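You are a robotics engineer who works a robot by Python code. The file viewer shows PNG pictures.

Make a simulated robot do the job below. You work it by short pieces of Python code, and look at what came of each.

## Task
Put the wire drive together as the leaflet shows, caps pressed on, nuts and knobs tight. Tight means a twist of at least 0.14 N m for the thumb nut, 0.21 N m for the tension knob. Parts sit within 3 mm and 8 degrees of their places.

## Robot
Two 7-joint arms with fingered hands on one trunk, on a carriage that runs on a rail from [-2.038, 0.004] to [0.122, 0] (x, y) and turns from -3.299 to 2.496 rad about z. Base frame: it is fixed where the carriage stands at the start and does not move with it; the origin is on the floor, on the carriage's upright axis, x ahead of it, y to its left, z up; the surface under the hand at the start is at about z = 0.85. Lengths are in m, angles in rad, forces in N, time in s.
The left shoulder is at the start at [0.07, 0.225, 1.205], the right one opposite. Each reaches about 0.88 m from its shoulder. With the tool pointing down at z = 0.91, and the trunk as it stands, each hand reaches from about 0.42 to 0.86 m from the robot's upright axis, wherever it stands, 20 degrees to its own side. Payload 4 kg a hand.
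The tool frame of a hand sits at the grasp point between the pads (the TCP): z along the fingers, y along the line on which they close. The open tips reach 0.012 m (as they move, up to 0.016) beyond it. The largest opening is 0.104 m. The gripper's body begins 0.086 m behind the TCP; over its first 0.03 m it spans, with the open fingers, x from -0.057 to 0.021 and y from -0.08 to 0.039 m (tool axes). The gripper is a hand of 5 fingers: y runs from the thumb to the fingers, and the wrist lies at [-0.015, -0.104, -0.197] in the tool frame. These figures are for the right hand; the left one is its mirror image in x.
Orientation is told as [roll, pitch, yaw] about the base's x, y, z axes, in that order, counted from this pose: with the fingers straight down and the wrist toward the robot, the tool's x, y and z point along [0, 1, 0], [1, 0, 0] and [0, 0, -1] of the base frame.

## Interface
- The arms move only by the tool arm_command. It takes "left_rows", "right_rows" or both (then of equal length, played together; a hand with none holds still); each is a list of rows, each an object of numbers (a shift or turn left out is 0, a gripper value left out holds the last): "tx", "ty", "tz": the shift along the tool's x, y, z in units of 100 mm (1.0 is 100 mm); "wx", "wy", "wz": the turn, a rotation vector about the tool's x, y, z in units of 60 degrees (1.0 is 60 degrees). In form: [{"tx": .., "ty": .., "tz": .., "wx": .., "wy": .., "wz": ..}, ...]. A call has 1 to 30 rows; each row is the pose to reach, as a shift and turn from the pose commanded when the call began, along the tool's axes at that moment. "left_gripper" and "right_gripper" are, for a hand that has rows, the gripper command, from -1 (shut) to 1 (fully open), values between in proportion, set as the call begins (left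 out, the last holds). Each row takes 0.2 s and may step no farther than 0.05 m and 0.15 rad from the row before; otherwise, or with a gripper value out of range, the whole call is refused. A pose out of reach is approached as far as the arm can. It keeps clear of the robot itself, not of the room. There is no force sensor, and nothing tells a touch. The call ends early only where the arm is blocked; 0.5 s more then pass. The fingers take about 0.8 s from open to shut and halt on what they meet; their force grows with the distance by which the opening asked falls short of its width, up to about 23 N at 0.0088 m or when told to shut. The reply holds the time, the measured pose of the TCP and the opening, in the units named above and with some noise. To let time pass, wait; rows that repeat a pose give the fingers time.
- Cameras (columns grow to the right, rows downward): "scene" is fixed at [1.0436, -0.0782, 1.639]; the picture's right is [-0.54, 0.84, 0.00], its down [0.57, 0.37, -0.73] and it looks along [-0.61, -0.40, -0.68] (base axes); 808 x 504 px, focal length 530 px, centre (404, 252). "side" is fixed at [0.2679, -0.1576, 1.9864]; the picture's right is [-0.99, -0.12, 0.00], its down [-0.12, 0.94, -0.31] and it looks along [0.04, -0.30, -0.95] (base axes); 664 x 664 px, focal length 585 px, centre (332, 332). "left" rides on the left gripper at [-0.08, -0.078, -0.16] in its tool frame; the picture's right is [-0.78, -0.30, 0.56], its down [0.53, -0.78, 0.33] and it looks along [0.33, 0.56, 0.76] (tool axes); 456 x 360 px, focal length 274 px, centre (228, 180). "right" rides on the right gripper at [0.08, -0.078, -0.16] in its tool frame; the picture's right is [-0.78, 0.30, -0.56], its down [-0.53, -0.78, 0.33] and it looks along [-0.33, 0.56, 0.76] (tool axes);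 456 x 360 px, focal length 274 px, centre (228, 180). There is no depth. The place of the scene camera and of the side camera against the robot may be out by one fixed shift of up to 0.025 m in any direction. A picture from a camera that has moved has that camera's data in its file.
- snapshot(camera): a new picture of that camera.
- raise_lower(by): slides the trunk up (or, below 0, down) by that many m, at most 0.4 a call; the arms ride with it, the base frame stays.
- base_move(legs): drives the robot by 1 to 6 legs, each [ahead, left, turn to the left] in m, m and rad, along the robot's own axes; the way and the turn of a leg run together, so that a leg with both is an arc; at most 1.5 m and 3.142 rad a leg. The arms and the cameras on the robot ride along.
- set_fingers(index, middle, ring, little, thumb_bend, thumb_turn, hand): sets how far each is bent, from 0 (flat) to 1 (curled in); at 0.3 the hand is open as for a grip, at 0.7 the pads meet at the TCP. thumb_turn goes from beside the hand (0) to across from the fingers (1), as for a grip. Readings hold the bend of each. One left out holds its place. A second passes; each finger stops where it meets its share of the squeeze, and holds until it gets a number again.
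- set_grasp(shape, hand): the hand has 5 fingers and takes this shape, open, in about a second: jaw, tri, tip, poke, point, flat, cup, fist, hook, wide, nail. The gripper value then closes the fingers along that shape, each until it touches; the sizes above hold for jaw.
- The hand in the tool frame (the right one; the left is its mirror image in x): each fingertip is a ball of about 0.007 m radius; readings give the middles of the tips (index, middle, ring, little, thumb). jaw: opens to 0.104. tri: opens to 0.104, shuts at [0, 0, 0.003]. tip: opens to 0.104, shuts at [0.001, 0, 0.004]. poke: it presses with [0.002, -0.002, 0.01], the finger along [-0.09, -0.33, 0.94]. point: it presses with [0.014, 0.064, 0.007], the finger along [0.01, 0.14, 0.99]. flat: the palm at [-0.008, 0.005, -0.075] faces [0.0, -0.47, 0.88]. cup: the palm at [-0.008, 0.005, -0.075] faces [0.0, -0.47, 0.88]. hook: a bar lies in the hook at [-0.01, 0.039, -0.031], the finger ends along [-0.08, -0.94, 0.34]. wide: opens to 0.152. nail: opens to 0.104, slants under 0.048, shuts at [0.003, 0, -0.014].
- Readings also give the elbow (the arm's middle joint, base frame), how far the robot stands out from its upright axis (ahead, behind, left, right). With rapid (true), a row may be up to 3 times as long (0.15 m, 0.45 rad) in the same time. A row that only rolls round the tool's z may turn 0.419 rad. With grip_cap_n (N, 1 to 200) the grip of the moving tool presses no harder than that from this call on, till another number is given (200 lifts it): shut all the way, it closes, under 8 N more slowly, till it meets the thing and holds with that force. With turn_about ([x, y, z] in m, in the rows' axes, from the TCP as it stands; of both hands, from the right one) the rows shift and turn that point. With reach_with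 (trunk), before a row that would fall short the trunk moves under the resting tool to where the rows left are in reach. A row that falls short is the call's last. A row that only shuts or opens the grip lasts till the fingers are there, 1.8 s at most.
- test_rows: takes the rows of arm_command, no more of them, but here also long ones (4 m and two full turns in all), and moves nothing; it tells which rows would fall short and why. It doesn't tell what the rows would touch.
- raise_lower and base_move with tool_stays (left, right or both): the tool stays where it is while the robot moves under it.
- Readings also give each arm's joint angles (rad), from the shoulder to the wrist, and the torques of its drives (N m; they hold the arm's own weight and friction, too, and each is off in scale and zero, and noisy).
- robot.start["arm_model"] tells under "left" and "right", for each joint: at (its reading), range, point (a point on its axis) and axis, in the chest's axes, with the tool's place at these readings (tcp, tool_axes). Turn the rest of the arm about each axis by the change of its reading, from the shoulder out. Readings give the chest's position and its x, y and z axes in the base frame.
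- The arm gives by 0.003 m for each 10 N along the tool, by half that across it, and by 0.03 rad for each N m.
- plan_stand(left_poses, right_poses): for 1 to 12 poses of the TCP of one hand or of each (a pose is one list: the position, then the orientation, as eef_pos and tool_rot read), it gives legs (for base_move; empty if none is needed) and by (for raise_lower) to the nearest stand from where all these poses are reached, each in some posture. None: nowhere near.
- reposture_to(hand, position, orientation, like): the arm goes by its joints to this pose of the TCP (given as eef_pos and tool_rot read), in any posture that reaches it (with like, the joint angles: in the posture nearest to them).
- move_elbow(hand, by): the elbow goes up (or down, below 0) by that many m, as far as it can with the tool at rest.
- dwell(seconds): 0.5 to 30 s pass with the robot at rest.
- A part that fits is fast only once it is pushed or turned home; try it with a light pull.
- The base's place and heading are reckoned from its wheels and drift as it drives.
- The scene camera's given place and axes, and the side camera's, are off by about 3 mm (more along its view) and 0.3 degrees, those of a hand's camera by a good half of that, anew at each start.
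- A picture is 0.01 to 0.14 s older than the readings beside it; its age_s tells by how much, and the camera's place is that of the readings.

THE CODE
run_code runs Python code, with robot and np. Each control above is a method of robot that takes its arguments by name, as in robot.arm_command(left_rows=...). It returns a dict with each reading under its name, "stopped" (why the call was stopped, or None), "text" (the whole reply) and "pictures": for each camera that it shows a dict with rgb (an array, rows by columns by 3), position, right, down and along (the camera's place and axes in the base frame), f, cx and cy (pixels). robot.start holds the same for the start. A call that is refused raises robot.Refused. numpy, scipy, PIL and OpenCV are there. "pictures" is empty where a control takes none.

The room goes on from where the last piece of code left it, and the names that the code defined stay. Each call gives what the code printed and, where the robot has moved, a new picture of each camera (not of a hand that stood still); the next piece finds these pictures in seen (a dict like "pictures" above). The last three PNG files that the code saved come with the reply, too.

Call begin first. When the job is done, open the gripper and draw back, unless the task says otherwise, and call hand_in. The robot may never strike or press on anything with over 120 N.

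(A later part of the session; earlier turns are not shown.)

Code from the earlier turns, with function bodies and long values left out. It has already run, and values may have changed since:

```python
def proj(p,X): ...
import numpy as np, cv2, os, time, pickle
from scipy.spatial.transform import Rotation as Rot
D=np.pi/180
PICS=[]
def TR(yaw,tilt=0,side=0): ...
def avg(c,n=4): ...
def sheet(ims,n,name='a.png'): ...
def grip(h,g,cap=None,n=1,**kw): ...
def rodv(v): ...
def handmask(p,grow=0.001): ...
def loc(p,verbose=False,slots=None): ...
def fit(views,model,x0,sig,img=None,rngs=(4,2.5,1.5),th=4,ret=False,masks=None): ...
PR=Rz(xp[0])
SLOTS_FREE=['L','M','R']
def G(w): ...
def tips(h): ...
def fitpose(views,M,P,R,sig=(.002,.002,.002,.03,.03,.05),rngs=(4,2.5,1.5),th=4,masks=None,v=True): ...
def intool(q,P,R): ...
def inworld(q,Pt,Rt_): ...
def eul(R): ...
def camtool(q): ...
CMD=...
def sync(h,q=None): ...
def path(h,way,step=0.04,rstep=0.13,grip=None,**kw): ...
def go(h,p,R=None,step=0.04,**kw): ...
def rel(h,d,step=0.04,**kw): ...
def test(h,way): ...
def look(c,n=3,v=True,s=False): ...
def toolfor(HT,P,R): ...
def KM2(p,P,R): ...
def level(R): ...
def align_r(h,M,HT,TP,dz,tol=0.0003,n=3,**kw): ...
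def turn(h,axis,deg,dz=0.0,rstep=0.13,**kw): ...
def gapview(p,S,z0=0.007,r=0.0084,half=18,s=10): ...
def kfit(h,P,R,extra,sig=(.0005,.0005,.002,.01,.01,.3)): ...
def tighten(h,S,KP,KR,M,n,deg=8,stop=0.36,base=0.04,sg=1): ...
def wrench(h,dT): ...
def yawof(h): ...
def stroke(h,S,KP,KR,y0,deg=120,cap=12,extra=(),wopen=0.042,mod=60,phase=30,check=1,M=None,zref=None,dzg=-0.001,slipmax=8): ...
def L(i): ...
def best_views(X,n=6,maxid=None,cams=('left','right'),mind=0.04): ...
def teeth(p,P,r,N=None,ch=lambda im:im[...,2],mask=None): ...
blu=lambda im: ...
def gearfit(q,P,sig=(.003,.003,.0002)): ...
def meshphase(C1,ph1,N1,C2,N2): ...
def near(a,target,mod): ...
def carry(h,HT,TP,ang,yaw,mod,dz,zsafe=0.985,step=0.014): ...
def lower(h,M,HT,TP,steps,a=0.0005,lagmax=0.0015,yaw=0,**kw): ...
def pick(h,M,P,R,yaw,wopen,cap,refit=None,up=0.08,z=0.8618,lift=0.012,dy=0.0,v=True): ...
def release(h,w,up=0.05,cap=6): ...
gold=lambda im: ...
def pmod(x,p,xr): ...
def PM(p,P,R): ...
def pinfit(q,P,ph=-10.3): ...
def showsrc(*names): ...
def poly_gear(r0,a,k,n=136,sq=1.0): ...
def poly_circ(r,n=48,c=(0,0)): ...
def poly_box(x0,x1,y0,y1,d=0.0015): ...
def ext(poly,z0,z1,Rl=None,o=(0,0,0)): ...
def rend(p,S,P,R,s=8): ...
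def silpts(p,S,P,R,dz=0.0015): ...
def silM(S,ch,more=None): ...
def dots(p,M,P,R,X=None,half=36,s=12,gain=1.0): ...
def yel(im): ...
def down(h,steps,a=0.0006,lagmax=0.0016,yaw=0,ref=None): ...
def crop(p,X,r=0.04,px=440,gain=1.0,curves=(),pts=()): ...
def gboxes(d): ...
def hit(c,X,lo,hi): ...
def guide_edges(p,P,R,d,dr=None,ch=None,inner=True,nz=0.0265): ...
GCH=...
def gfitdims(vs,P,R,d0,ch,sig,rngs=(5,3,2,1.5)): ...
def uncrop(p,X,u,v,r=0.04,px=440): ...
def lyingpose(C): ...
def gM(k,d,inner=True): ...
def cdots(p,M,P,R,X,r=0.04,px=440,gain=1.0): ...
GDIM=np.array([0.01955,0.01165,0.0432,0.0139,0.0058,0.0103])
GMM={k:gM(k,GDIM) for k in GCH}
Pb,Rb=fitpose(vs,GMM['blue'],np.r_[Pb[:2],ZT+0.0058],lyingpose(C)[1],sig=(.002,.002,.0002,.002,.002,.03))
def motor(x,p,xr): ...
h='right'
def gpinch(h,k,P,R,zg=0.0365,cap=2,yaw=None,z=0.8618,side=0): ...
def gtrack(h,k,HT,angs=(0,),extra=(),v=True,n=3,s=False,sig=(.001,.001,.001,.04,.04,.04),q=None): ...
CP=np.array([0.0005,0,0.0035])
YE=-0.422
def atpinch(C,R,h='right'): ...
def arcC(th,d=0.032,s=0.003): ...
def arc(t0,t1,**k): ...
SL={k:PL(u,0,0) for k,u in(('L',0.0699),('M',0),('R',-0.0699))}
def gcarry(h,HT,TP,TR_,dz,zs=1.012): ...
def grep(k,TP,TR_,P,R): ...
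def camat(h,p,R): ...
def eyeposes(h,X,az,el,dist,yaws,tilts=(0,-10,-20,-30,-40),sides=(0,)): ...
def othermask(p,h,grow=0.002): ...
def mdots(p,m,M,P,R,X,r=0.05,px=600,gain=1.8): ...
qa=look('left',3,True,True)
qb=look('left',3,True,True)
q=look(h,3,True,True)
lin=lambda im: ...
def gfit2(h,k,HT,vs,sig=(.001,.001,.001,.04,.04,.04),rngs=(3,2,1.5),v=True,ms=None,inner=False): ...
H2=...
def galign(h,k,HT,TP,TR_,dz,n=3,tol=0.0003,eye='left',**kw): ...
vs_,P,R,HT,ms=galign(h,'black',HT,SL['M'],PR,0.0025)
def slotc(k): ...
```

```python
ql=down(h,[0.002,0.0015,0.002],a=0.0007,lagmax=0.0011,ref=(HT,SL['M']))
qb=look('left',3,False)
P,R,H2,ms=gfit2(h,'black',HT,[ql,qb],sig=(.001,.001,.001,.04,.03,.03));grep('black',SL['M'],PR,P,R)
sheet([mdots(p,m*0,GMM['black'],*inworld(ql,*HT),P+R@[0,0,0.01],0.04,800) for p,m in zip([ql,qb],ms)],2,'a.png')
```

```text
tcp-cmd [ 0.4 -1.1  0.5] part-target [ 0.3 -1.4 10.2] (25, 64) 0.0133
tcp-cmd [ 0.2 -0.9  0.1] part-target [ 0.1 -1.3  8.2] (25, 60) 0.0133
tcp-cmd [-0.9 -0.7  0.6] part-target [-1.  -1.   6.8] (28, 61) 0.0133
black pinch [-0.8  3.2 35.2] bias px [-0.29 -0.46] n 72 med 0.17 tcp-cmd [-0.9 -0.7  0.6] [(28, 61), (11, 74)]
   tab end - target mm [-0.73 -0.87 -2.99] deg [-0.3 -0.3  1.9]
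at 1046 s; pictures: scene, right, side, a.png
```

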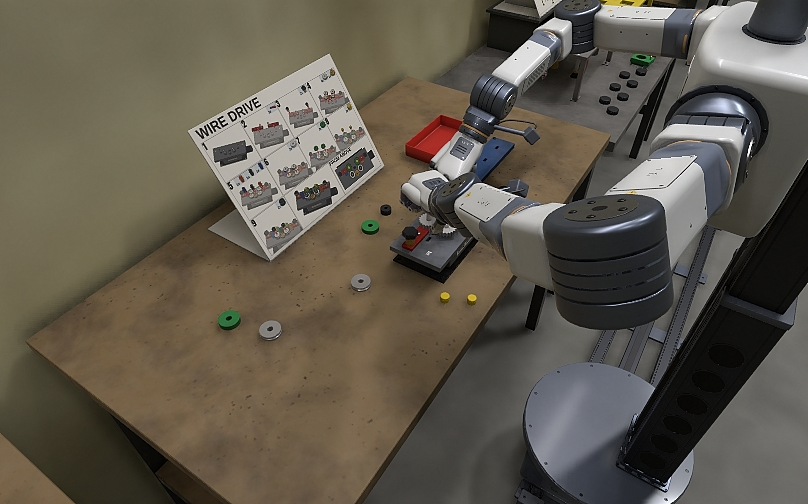

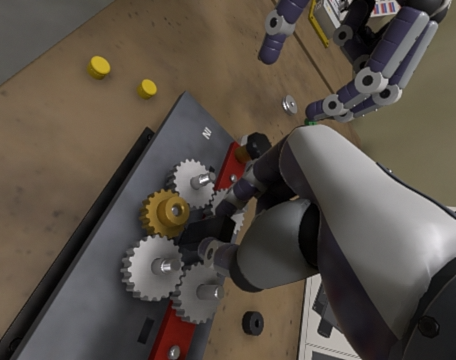

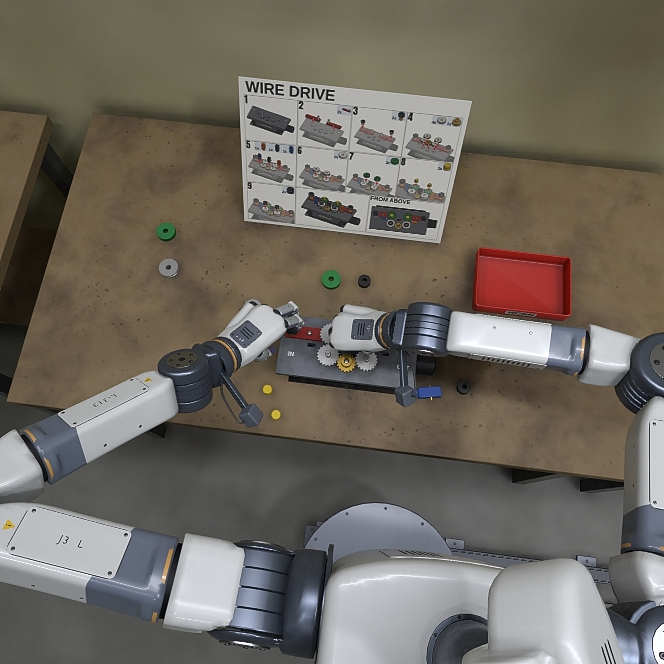

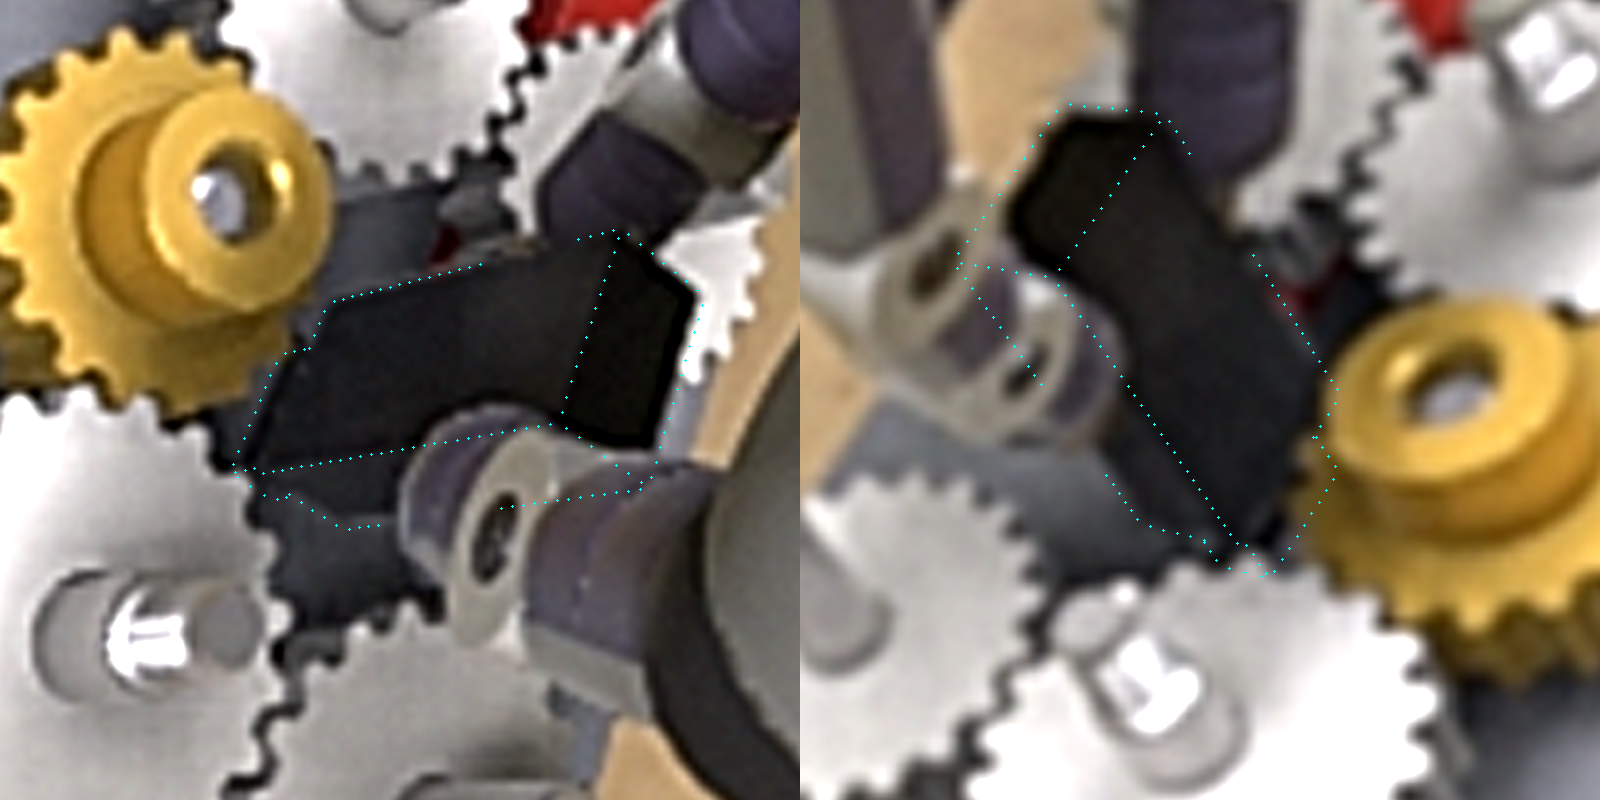

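```python
rel(h,[0.0003,0.0006,0])
ql=down(h,[0.0025,0.0025,0.002,-0.001,-0.001,-0.001],a=0.0005,lagmax=0.0014,ref=(HT,SL['M']))
qb=look('left',3,False)
P,R,H2,ms=gfit2(h,'black',HT,[ql,qb],sig=(.001,.001,.001,.04,.03,.03));grep('black',SL['M'],PR,P,R)
sheet([mdots(p,m*0,GMM['black'],SL['M'],PR,P+R@[0,0,0.01],0.04,800) for p,m in zip([ql,qb],ms)],2,'a.png')
```

```text
tcp-cmd [ 0.3  0.  -0.3] part-target [0.5 0.3 3.4] (26, 64) 0.0133
tcp-cmd [ 0.  -0.8 -0.2] part-target [ 0.2 -0.5  1. ] (24, 61) 0.0133
tcp-cmd [-0.1 -0.9  0.8] part-target [ 0.2 -0.6 -0. ] (24, 61) 0.0133
tcp-cmd [ 0.1 -0.2  1.5] part-target [ 0.4  0.  -0.4] (23, 60) 0.0133
black pinch [-0.8  3.6 35.4] bias px [-0.54  0.01] n 61 med 0.24 tcp-cmd [ 0.1 -0.2  1.5] [(23, 60), (11, 69)]
   tab end - target mm [ -0.92   1.72 -10.46] deg [ 2.2  1.4 -1.5]
at 1051 s; pictures: scene, right, side, a.png
```

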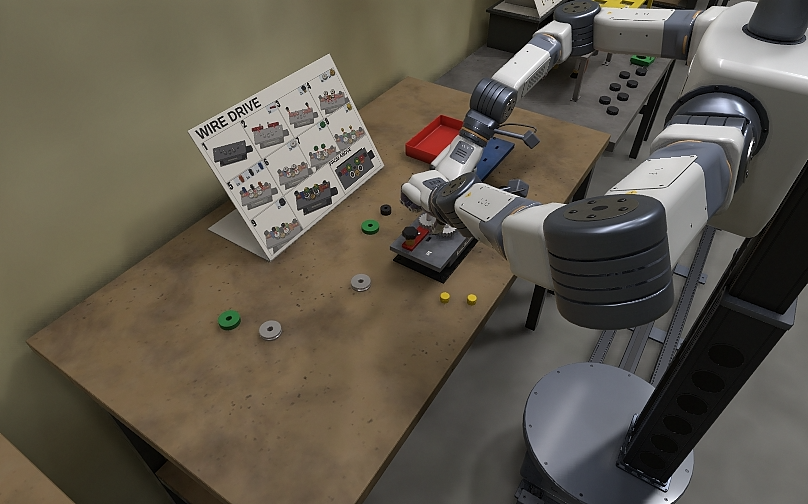

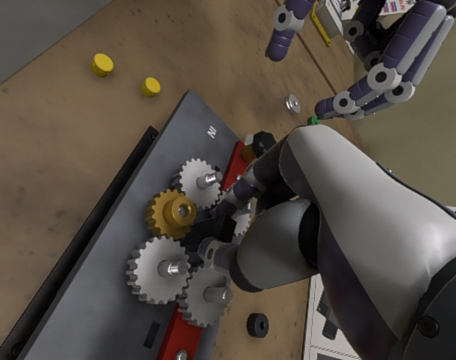

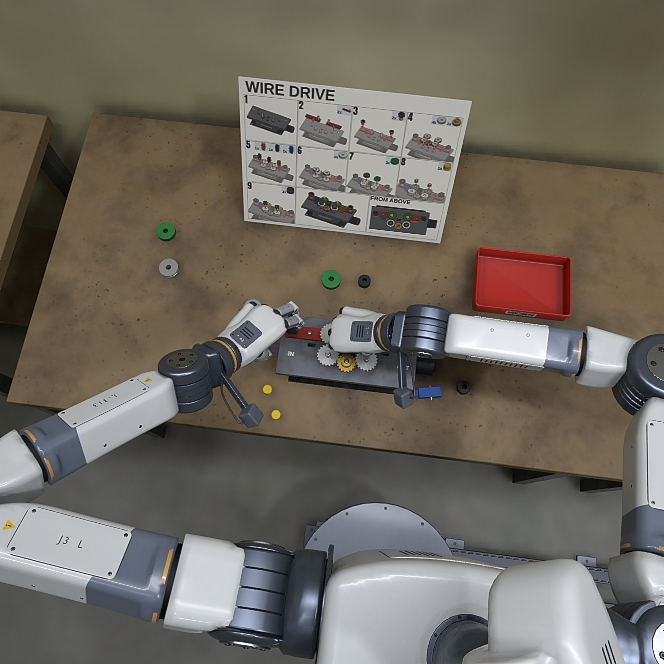

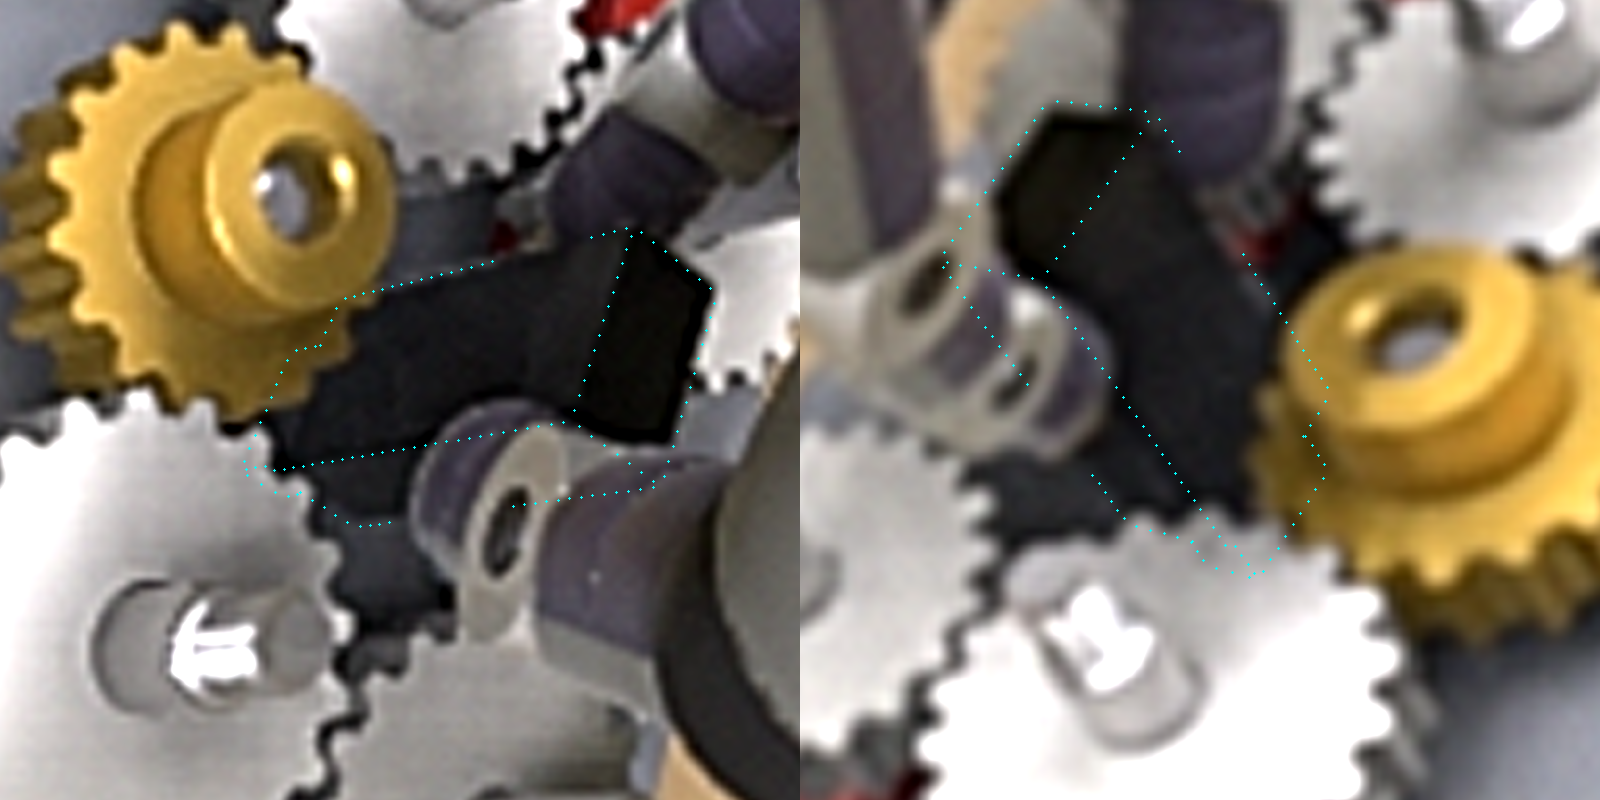

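```python
release(h,0.031,0.07,cap=5)
XB=Pb+Rb@[0,0,0.0365];yb=np.arctan2(Rb[1,0],Rb[0,0])/D;print(XB,yb)
Rg=TR(-83,0,20)
print(test(h,[([XB[0],XB[1],1.02],Rg),([XB[0],XB[1],0.862],Rg)]))
go(h,(0.17,-0.44,1.025),TR(-40));go(h,(XB[0],XB[1],1.0),Rg,grip=G(0.030));go(h,atpinch((XB[0]-0.004,XB[1],0.895),Rg),Rg,0.015)
q=look(h,3,True,True)
Pb2,Rb2=fitpose(q,GMM['blue'],Pb,Rb,sig=(.002,.002,.0001,.001,.001,.03))
sheet([cdots(q,GMM['blue'],Pb2,Rb2,Pb+Rb@[0,0,0.02],0.07,800,1.3)],1,'a.png')
```

```text
[ 0.0905 -0.4228  0.858 ] -78.88999766507786
every row is in reach
right fingertips at the last pose, as now bent (base frame): [[0.094, -0.444, 0.856], [0.065, -0.42, 0.902], [0.047, -0.419, 0.905], [0.033, -0.42, 0.907], [0.088, -0.398, 0.858]]
look right (26, 38) TCP [  85.3 -422.6  898.5] -cmd mm [0.5 0.4 0.3] mrad [-0.1 -1.8 -3.8] w 0.0275
 fit n 108 med px 0.13 d mm [ 0.11 -0.04 -0.02] deg [-0.  -0.  -0.3] sd [0.05 0.05 0.1 ] [0.1 0.1 0.1]
at 1060 s; pictures: scene, right, side, a.png
```

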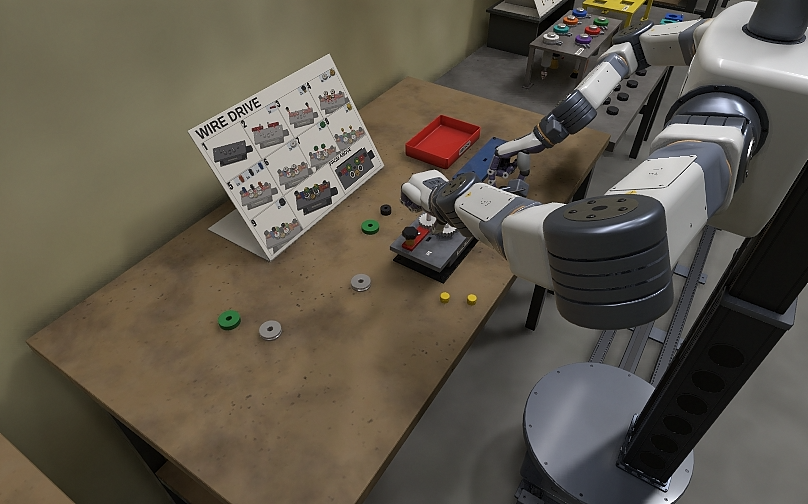

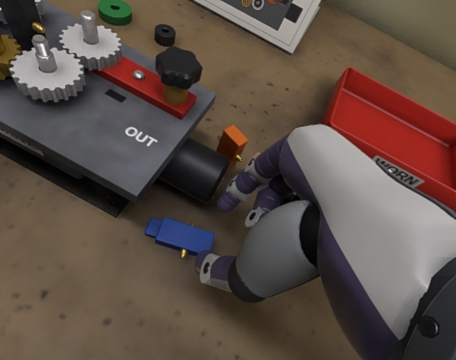

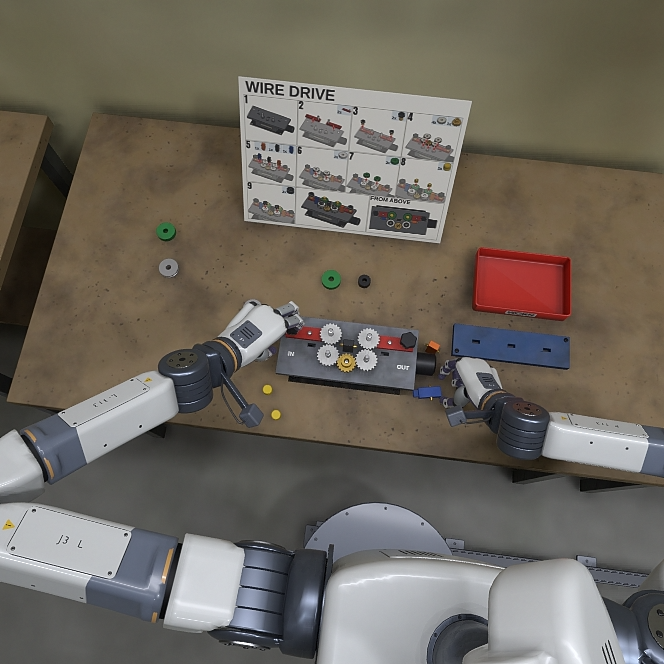

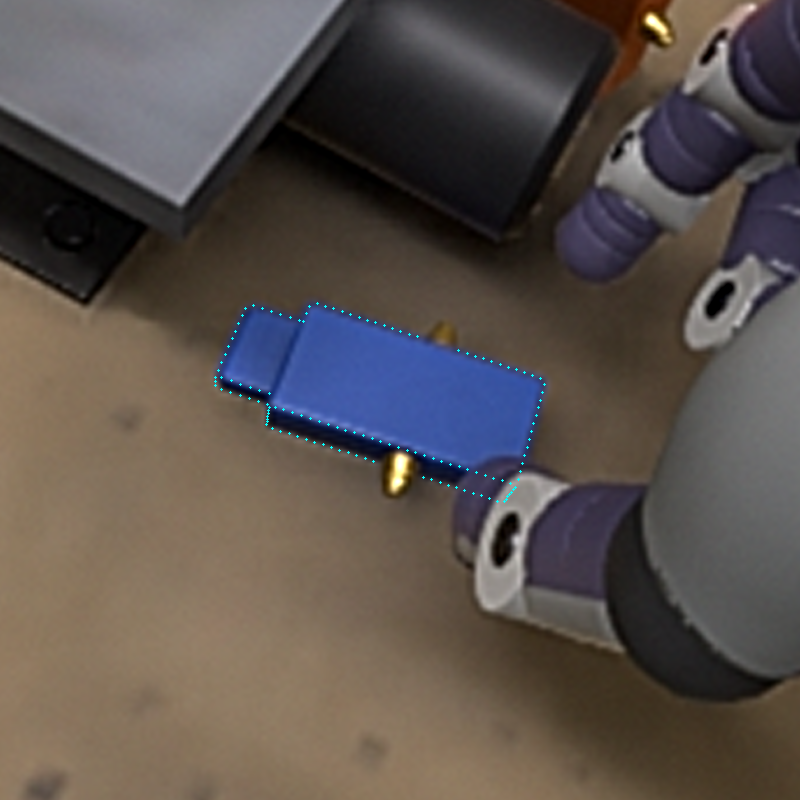

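```python
Pb,Rb=Pb2,Rb2
go(h,atpinch((XB[0]-0.003,XB[1],0.872),Rg),Rg,0.008)
q=gpinch(h,'blue',Pb,Rb,cap=3,yaw=-83,side=20,z=0.8616)
P,R=fitpose(q,GMM['blue'],Pb,Rb,sig=(.002,.002,.0002,.01,.01,.08));HT=intool(q,P,R);print('pinch in guide',np.round(HT[1].T@(CP-HT[0])*1e3,1))
ims=[cdots(q,GMM['blue'],P,R,P+R@[0,0,0.02],0.05,700,1.3)]
rel(h,[-0.003,0.003,0.010],0.002)
vs_,P,R,HT=gtrack(h,'blue',HT,s=True);print([tips(h)[i] for i in(0,4)])
ims.append(cdots(vs_[0],GMM['blue'],P,R,P+R@[0,0,0.02],0.05,700,1.3));sheet(ims,2,'a.png')
```

```text
look right (23, 32) TCP [  88.8 -422.5  863.4] -cmd mm [-0.1  0.4  2.4] mrad [ 0.1 -3.3  5.5] w 0.0279
look right (23, 32) TCP [  89.1 -423.   862.6] -cmd mm [0.1 0.3 2.6] mrad [ 2.6 -2.   6. ] w 0.0338
[[0.7, 13.8, 3.4], [1.1, -18.2, 3.5]] 0.0209
look right (25, 32) TCP [  88.8 -422.4  862.4] -cmd mm [-0.2  0.9  2.4] mrad [-0.1  2.5  7. ] w 0.0209
 fit n 88 med px 0.20 d mm [-0.33  0.15 -0.2 ] deg [-1.5  0.1 -2.8] sd [0.05 0.08 0.18] [0.3 0.5 0.2]
pinch in guide [ 1.4  1.3 36.2]
blue base [ 121.9 -412.8  861.6] axis [-0.982 -0.172  0.078] in-tool pitch 65.8 pinch [ 1.2  1.9 35.5] n 84 med 0.10 tcp-cmd [0. 0. 0.] w 0.0209
[[-0.1, 14.3, 2.7], [0.6, -18.2, 3.2]]
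at 1067 s; pictures: scene, right, side, a.png
```

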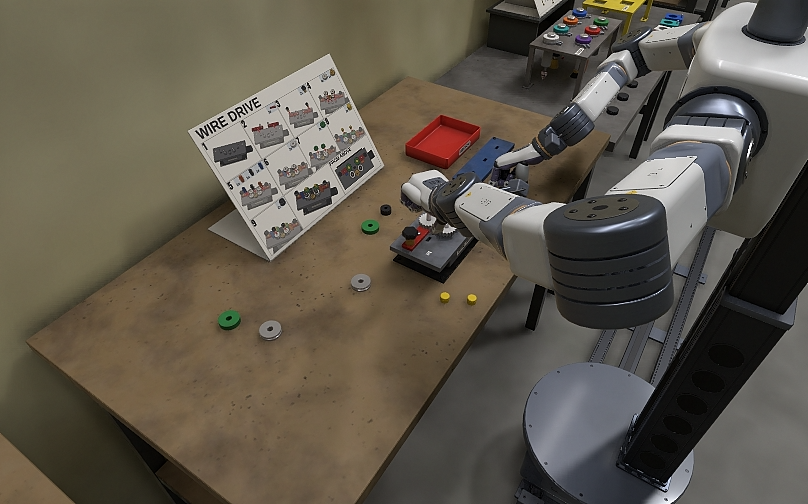

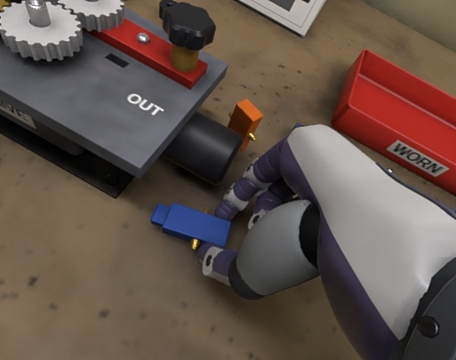

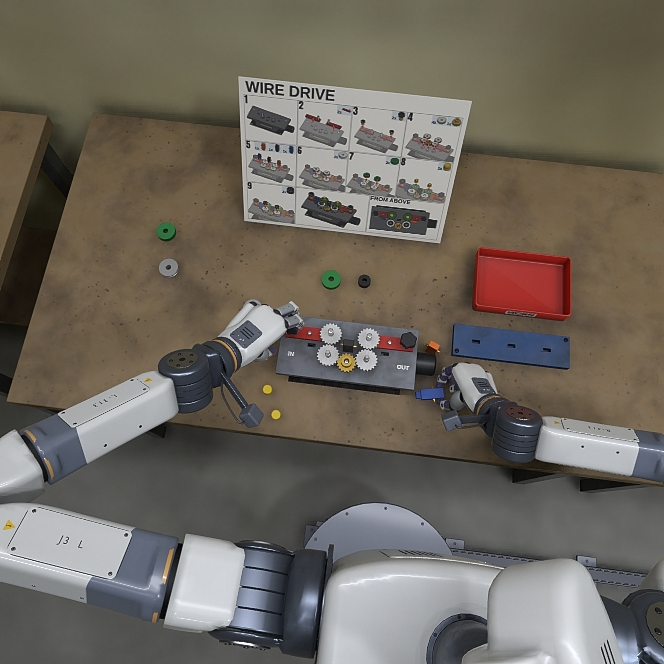

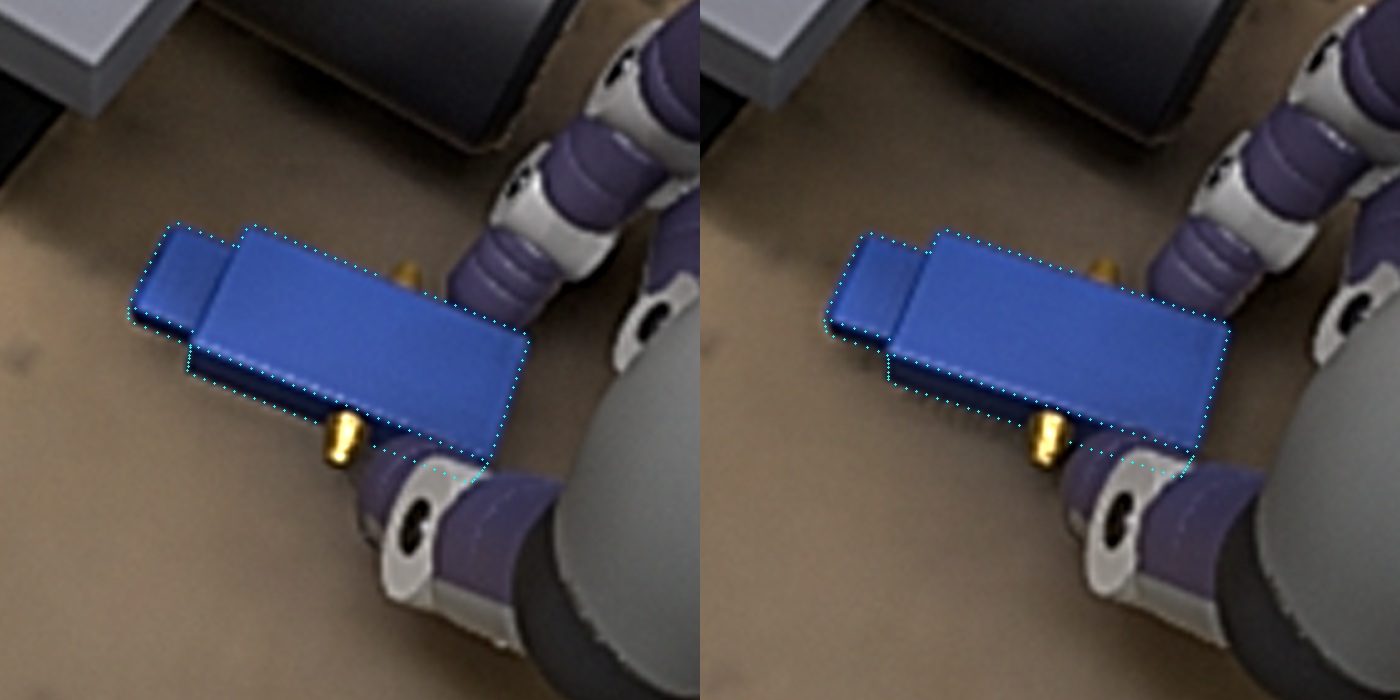

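```python
path(h,[(atpinch((0.082,-0.419,0.895),Rg),Rg,0.005),(atpinch((0.085,YE,0.905),TR(-90)),TR(-90),0.005)],rstep=0.06)
vs_,P,R,HT=gtrack(h,'blue',HT,s=True)
go(h,atpinch((0.107,YE,0.906),TR(-90)),TR(-90),0.005)
arc(20,60,s=0.0035)
vs_,P,R,H2=gtrack(h,'blue',HT,(-30,-35,-40));print([tips(h)[i] for i in(0,4)])
ims=[cdots(vs_[0],GMM['blue'],P,R,P+R@[0,0,0.02],0.05,600,1.5)]
off=(H2[1].T@(CP-H2[0]))[1]
if off<0.0048:
    HT=H2;arc(60,92,s=0.003)
    rel(h,[-0.012,0,0.003],0.003);rel(h,[-0.01,0.02,0.02],0.005)
    vs_,P,R,H2=gtrack(h,'blue',HT,(-22,-28,-33));print([tips(h)[i] for i in(0,4)])
    ims+=[cdots(p,GMM['blue'],P,R,P+R@[0,0,0.02],0.05,600,1.5) for p in vs_]
sheet(ims,2,'a.png')
```

```text
blue base [ 116.2 -419.8  890. ] axis [-0.912 -0.004  0.411] in-tool pitch 65.6 pinch [ 1.3  1.7 35.8] n 87 med 0.09 tcp-cmd [0. 0. 0.] w 0.0197
blue base [ 138.8 -420.8  894. ] axis [-0.497 -0.012  0.868] in-tool pitch 29.8 pinch [ 1.1  3.  36.1] n 40 med 0.09 tcp-cmd [ 0.7 -0.3 -0.9] w 0.0197
[[-0.1, 14.3, 2.7], [1.3, -17.3, 3.0]]
blue base [ 116.  -402.1  919.4] axis [-0.042 -0.007  0.999] in-tool pitch 2.4 pinch [ 1.2  3.9 36. ] n 58 med 0.08 tcp-cmd [ 0.4 -1.5 -1.4] w 0.0197
[[-0.1, 14.3, 2.7], [1.3, -17.3, 3.0]]
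at 1080 s; pictures: scene, right, side, a.png
```

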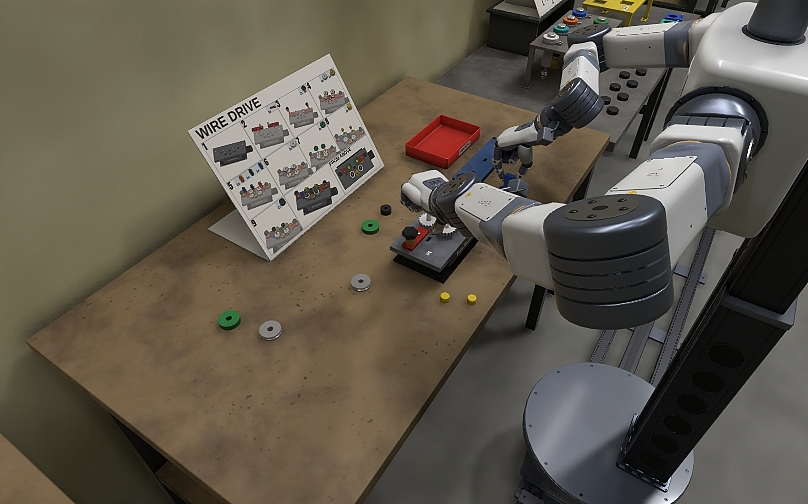

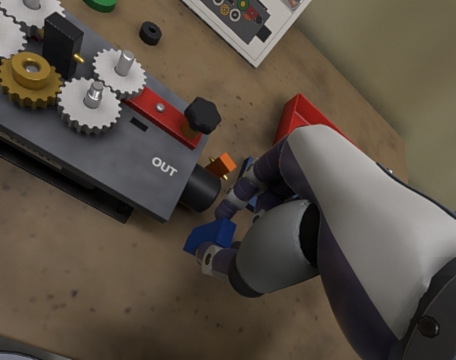

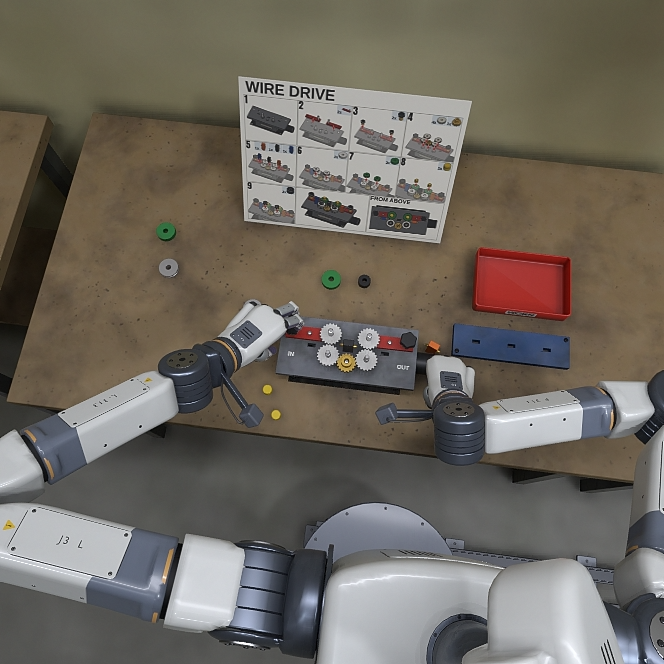

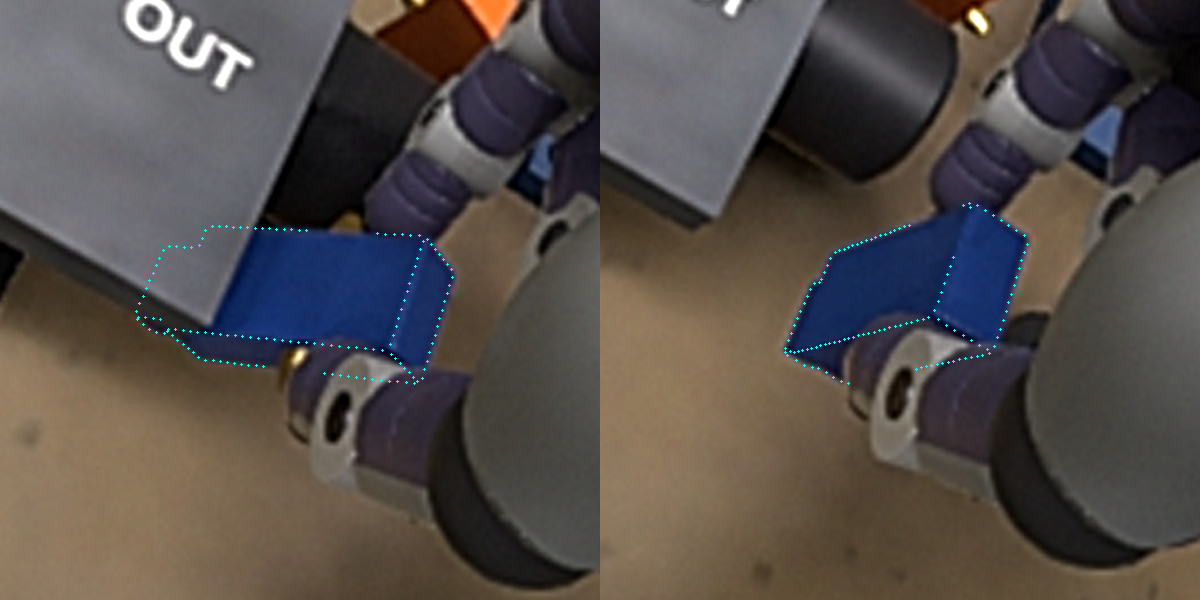

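```python
HT=H2;grip(h,-1,cap=5,n=2)
go('left',(0.455,-0.445,1.012),TR(-115,-20))
gcarry(h,HT,SL['L'],PR,0.0103+0.02,zs=1.022)
SLOTS_FREE[:]=['R']
qa=look('left',3,True,True)
go('left',(0.46,-0.46,1.005),TR(-135,-28));qb=look('left',3,True,True)
q=look(h,3,True,True)
for V_ in([q,qa],[q,qb],[q,qa,qb]):
    P,R,H2,ms=gfit2(h,'blue',HT,V_);grep('blue',SL['L'],PR,P,R)
sheet([mdots(p,m,GMM['blue'],P,R,P+R@[0,0,0.01],0.04,gain=1.4) for p,m in zip([q,qa,qb],ms)],3,'a.png')
```

```text
look left (6, 27) TCP [ 454.6 -445.2 1011.9] -cmd mm [-0.4 -0.2 -0.1] mrad [ 6.4  0.9 -2.5] w 0.0459
look left (15, 32) TCP [ 460.8 -460.4 1004.3] -cmd mm [ 0.8 -0.4 -0.7] mrad [-4.8 -3.5 -0.7] w 0.0459
look right (26, 28) TCP [ 344.2 -468.9  981.4] -cmd mm [ 1.4 -1.2 -2.3] mrad [3.7 5.7 2.2] w 0.0197
blue pinch [ 1.5  2.7 33.7] bias px [-0.3 -0.3] n 113 med 0.16 tcp-cmd [0. 0. 0.] [(26, 28), (6, 27)]
   tab end - target mm [-1.36  0.68 20.12] deg [ 0.8  3.  -0.8]
blue pinch [ 1.3  3.6 35.1] bias px [-0.05 -0.45] n 108 med 0.14 tcp-cmd [0. 0. 0.] [(26, 28), (15, 32)]
   tab end - target mm [-0.48 -0.31 18.69] deg [0.9 2.3 1.3]
blue pinch [ 1.8  2.9 34.4] bias px [-0.09 -0.21] n 175 med 0.25 tcp-cmd [0. 0. 0.] [(26, 28), (6, 27), (15, 32)]
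   tab end - target mm [-0.91  0.02 19.47] deg [0.4 2.1 0.9]
at 1090 s; pictures: scene, right, left, side, a.png
```

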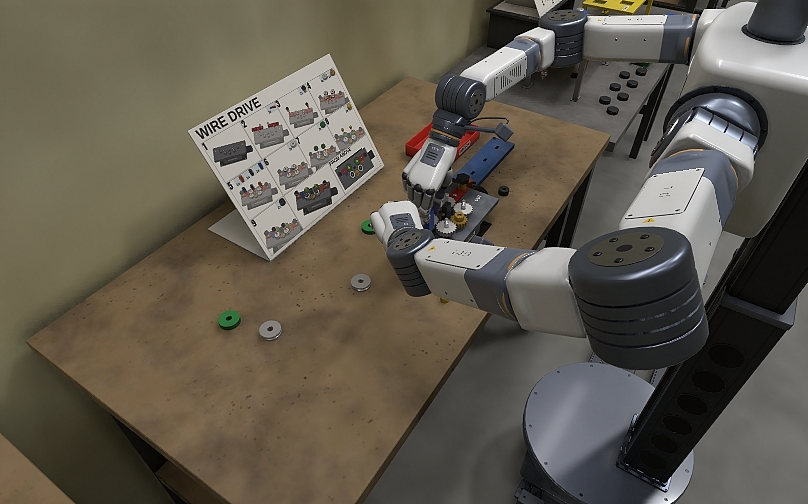

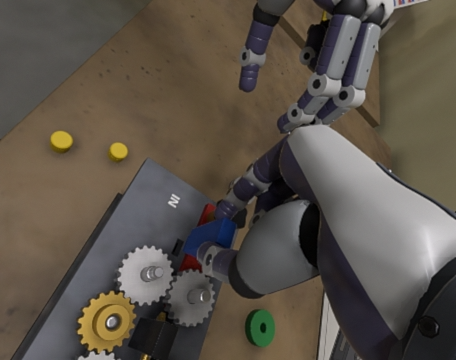

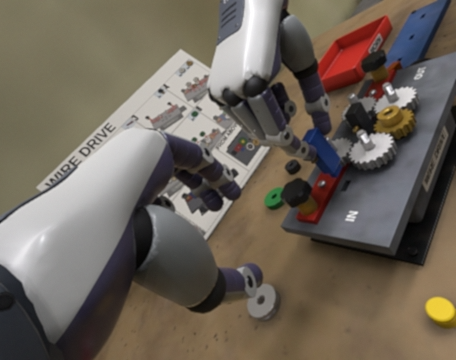

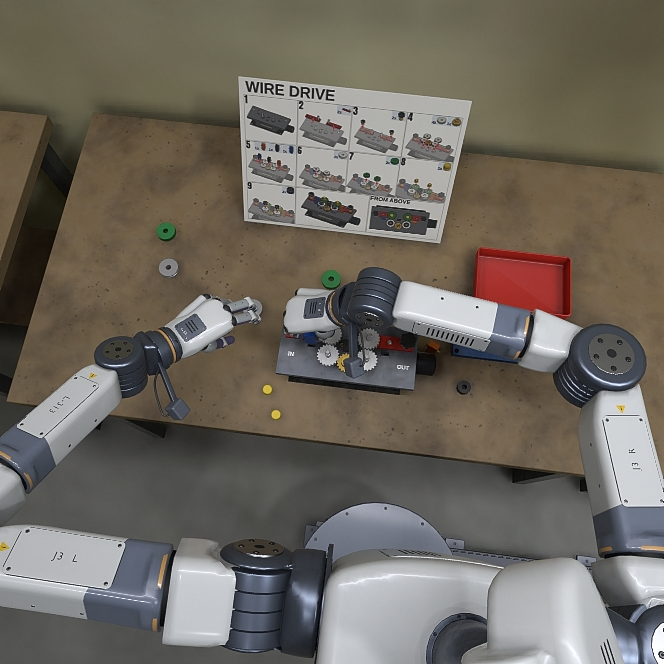

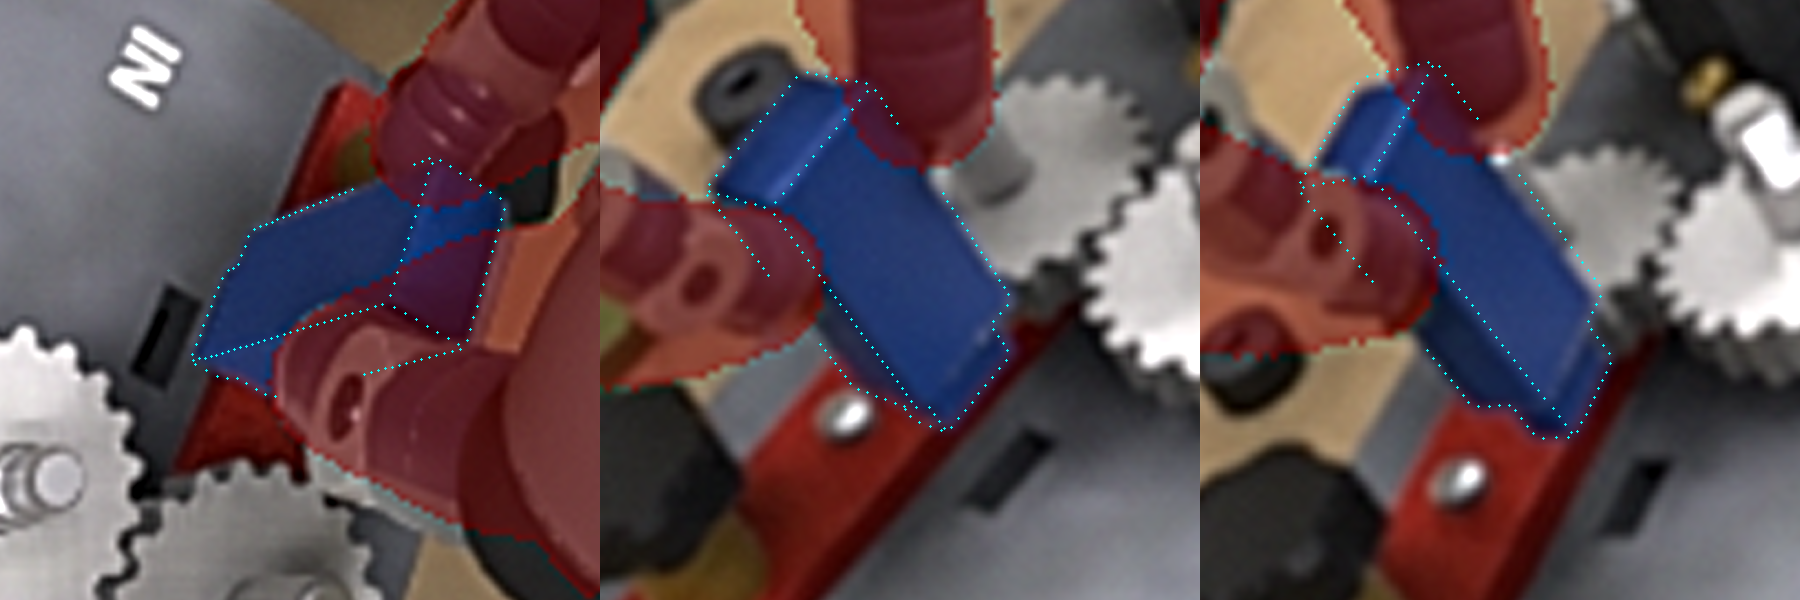

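```python
SLOTS_FREE[:]=['L']
q,qa,qb=[loc(PICS[p['id']]) for p in(q,qa,qb)];sync(h,q)
for V_ in([q,qa],[q,qb],[q,qa,qb]):
    P,R,H2,ms=gfit2(h,'blue',HT,V_);grep('blue',SL['L'],PR,P,R)
def both(p,k,P,R,slot,gain=1.4,px=600):
    X=P+R@[0,0,0.0];im=cdots(p,GMM[k],P,R,X,0.035,px,gain);d=(X-p['position'])@p['along'];hf=int(0.035/d*p['f']);s=px/(2*hf)
    cv2.polylines(im,[np.round(((proj(p,slotc(slot))-proj(p,X)+hf)*s-0.5)*16).astype(np.int32)],False,(255,255,0),1,cv2.LINE_AA,4);return im
sheet([both(p,'blue',P,R,'L') for p in(q,qa,qb)],3,'a.png')
```

```text
blue pinch [ 1.3  2.9 34.1] bias px [-0.24 -0.31] n 115 med 0.15 tcp-cmd [0. 0. 0.] [(26, 50), (6, 48)]
   tab end - target mm [-1.18  0.57 19.81] deg [ 0.8  3.  -0.3]
blue pinch [ 1.3  3.4 34.9] bias px [-0.09 -0.44] n 108 med 0.14 tcp-cmd [0. 0. 0.] [(26, 50), (15, 52)]
   tab end - target mm [-0.65  0.03 18.96] deg [0.8 2.3 1.1]
blue pinch [ 1.5  3.1 34.4] bias px [-0.14 -0.35] n 177 med 0.20 tcp-cmd [0. 0. 0.] [(26, 50), (6, 48), (15, 52)]
   tab end - target mm [-1.    0.32 19.42] deg [0.8 2.5 0.6]
at 1090 s; pictures: a.png
```

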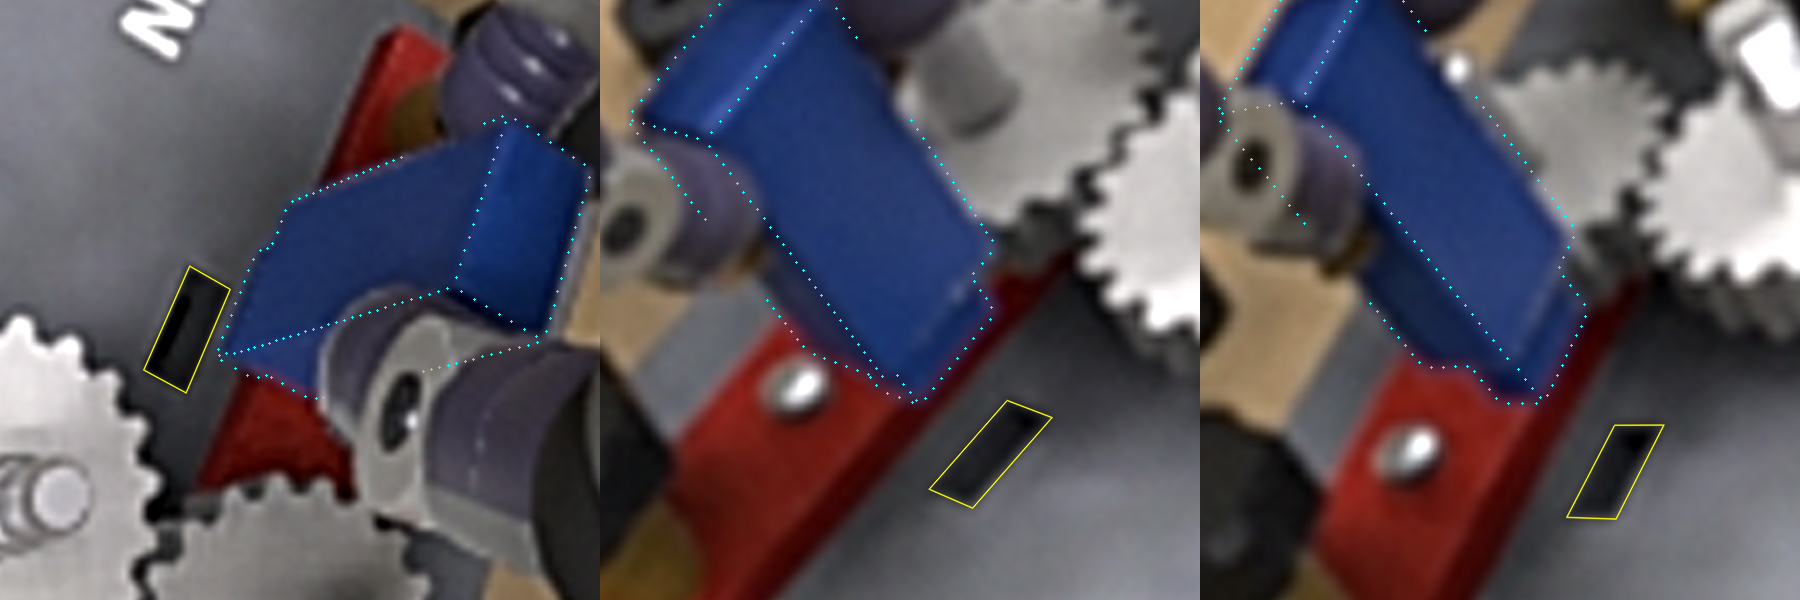

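```python
def still(q0,n=3):
    p=avg(q0['cam'],n);q=dict(q0);q['rgb']=p['rgb'];q['id']=p['id'];return q
def galign(h,k,HT,TP,TR_,dz,eye,n=3,tol=0.0003,**kw):
    for i in range(n+1):
        q=look(h,3,False,True);vs=[q,still(eye)]
        P,R,H2,ms=gfit2(h,k,HT,vs,sig=(.0005,.0005,.0005,.015,.015,.015),**kw);grep(k,TP,TR_,P,R)
        e=P+R@[0,0,-0.0103]-TP-[0,0,dz]
        if i==n or(np.linalg.norm(e[:2])<tol and abs(e[2])<0.001 and np.abs(eul(R@TR_.T)).max()<1.0):break
        HT=((HT[0]+H2[0])/2,Rot.from_matrix([HT[1],H2[1]]).mean().as_matrix())
        go(h,*toolfor(HT,TP+[0,0,0.0103+dz],TR_),0.004)
    return vs,P,R,HT,ms
HT=H2;SLOTS_FREE[:]=[]
go(h,*toolfor(HT,SL['L']+[0,0,0.0103+0.004],PR),0.004)
vs_,P,R,HT,ms=galign(h,'blue',HT,SL['L'],PR,0.0025,qb)
sheet([both(p,'blue',P,R,'L',px=800) for p in vs_],2,'a.png')
```

```text
blue pinch [ 0.9  3.5 35.2] bias px [-0.25 -0.36] n 109 med 0.16 tcp-cmd [0. 0. 0.] [(23, 26), (15, 52)]
   tab end - target mm [-0.29 -0.1   3.13] deg [ 0.6  0.2 -1.3]
blue pinch [ 0.9  3.5 35.2] bias px [-0.3  -0.36] n 108 med 0.17 tcp-cmd [0. 0. 0.] [(25, 26), (15, 52)]
   tab end - target mm [0.16 0.01 2.93] deg [ 0.3 -0.1 -1. ]
blue pinch [ 0.7  3.6 35.3] bias px [-0.32 -0.36] n 109 med 0.17 tcp-cmd [0. 0. 0.] [(24, 26), (15, 52)]
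   tab end - target mm [-0.44 -0.23  2.66] deg [ 0.1  0.6 -1. ]
blue pinch [ 0.7  3.4 35.1] bias px [-0.4  -0.35] n 109 med 0.17 tcp-cmd [0. 0. 0.] [(26, 25), (15, 52)]
   tab end - target mm [1.03 0.09 2.55] deg [-0.1  0.1 -0.2]
at 1093 s; pictures: scene, right, side, a.png
```

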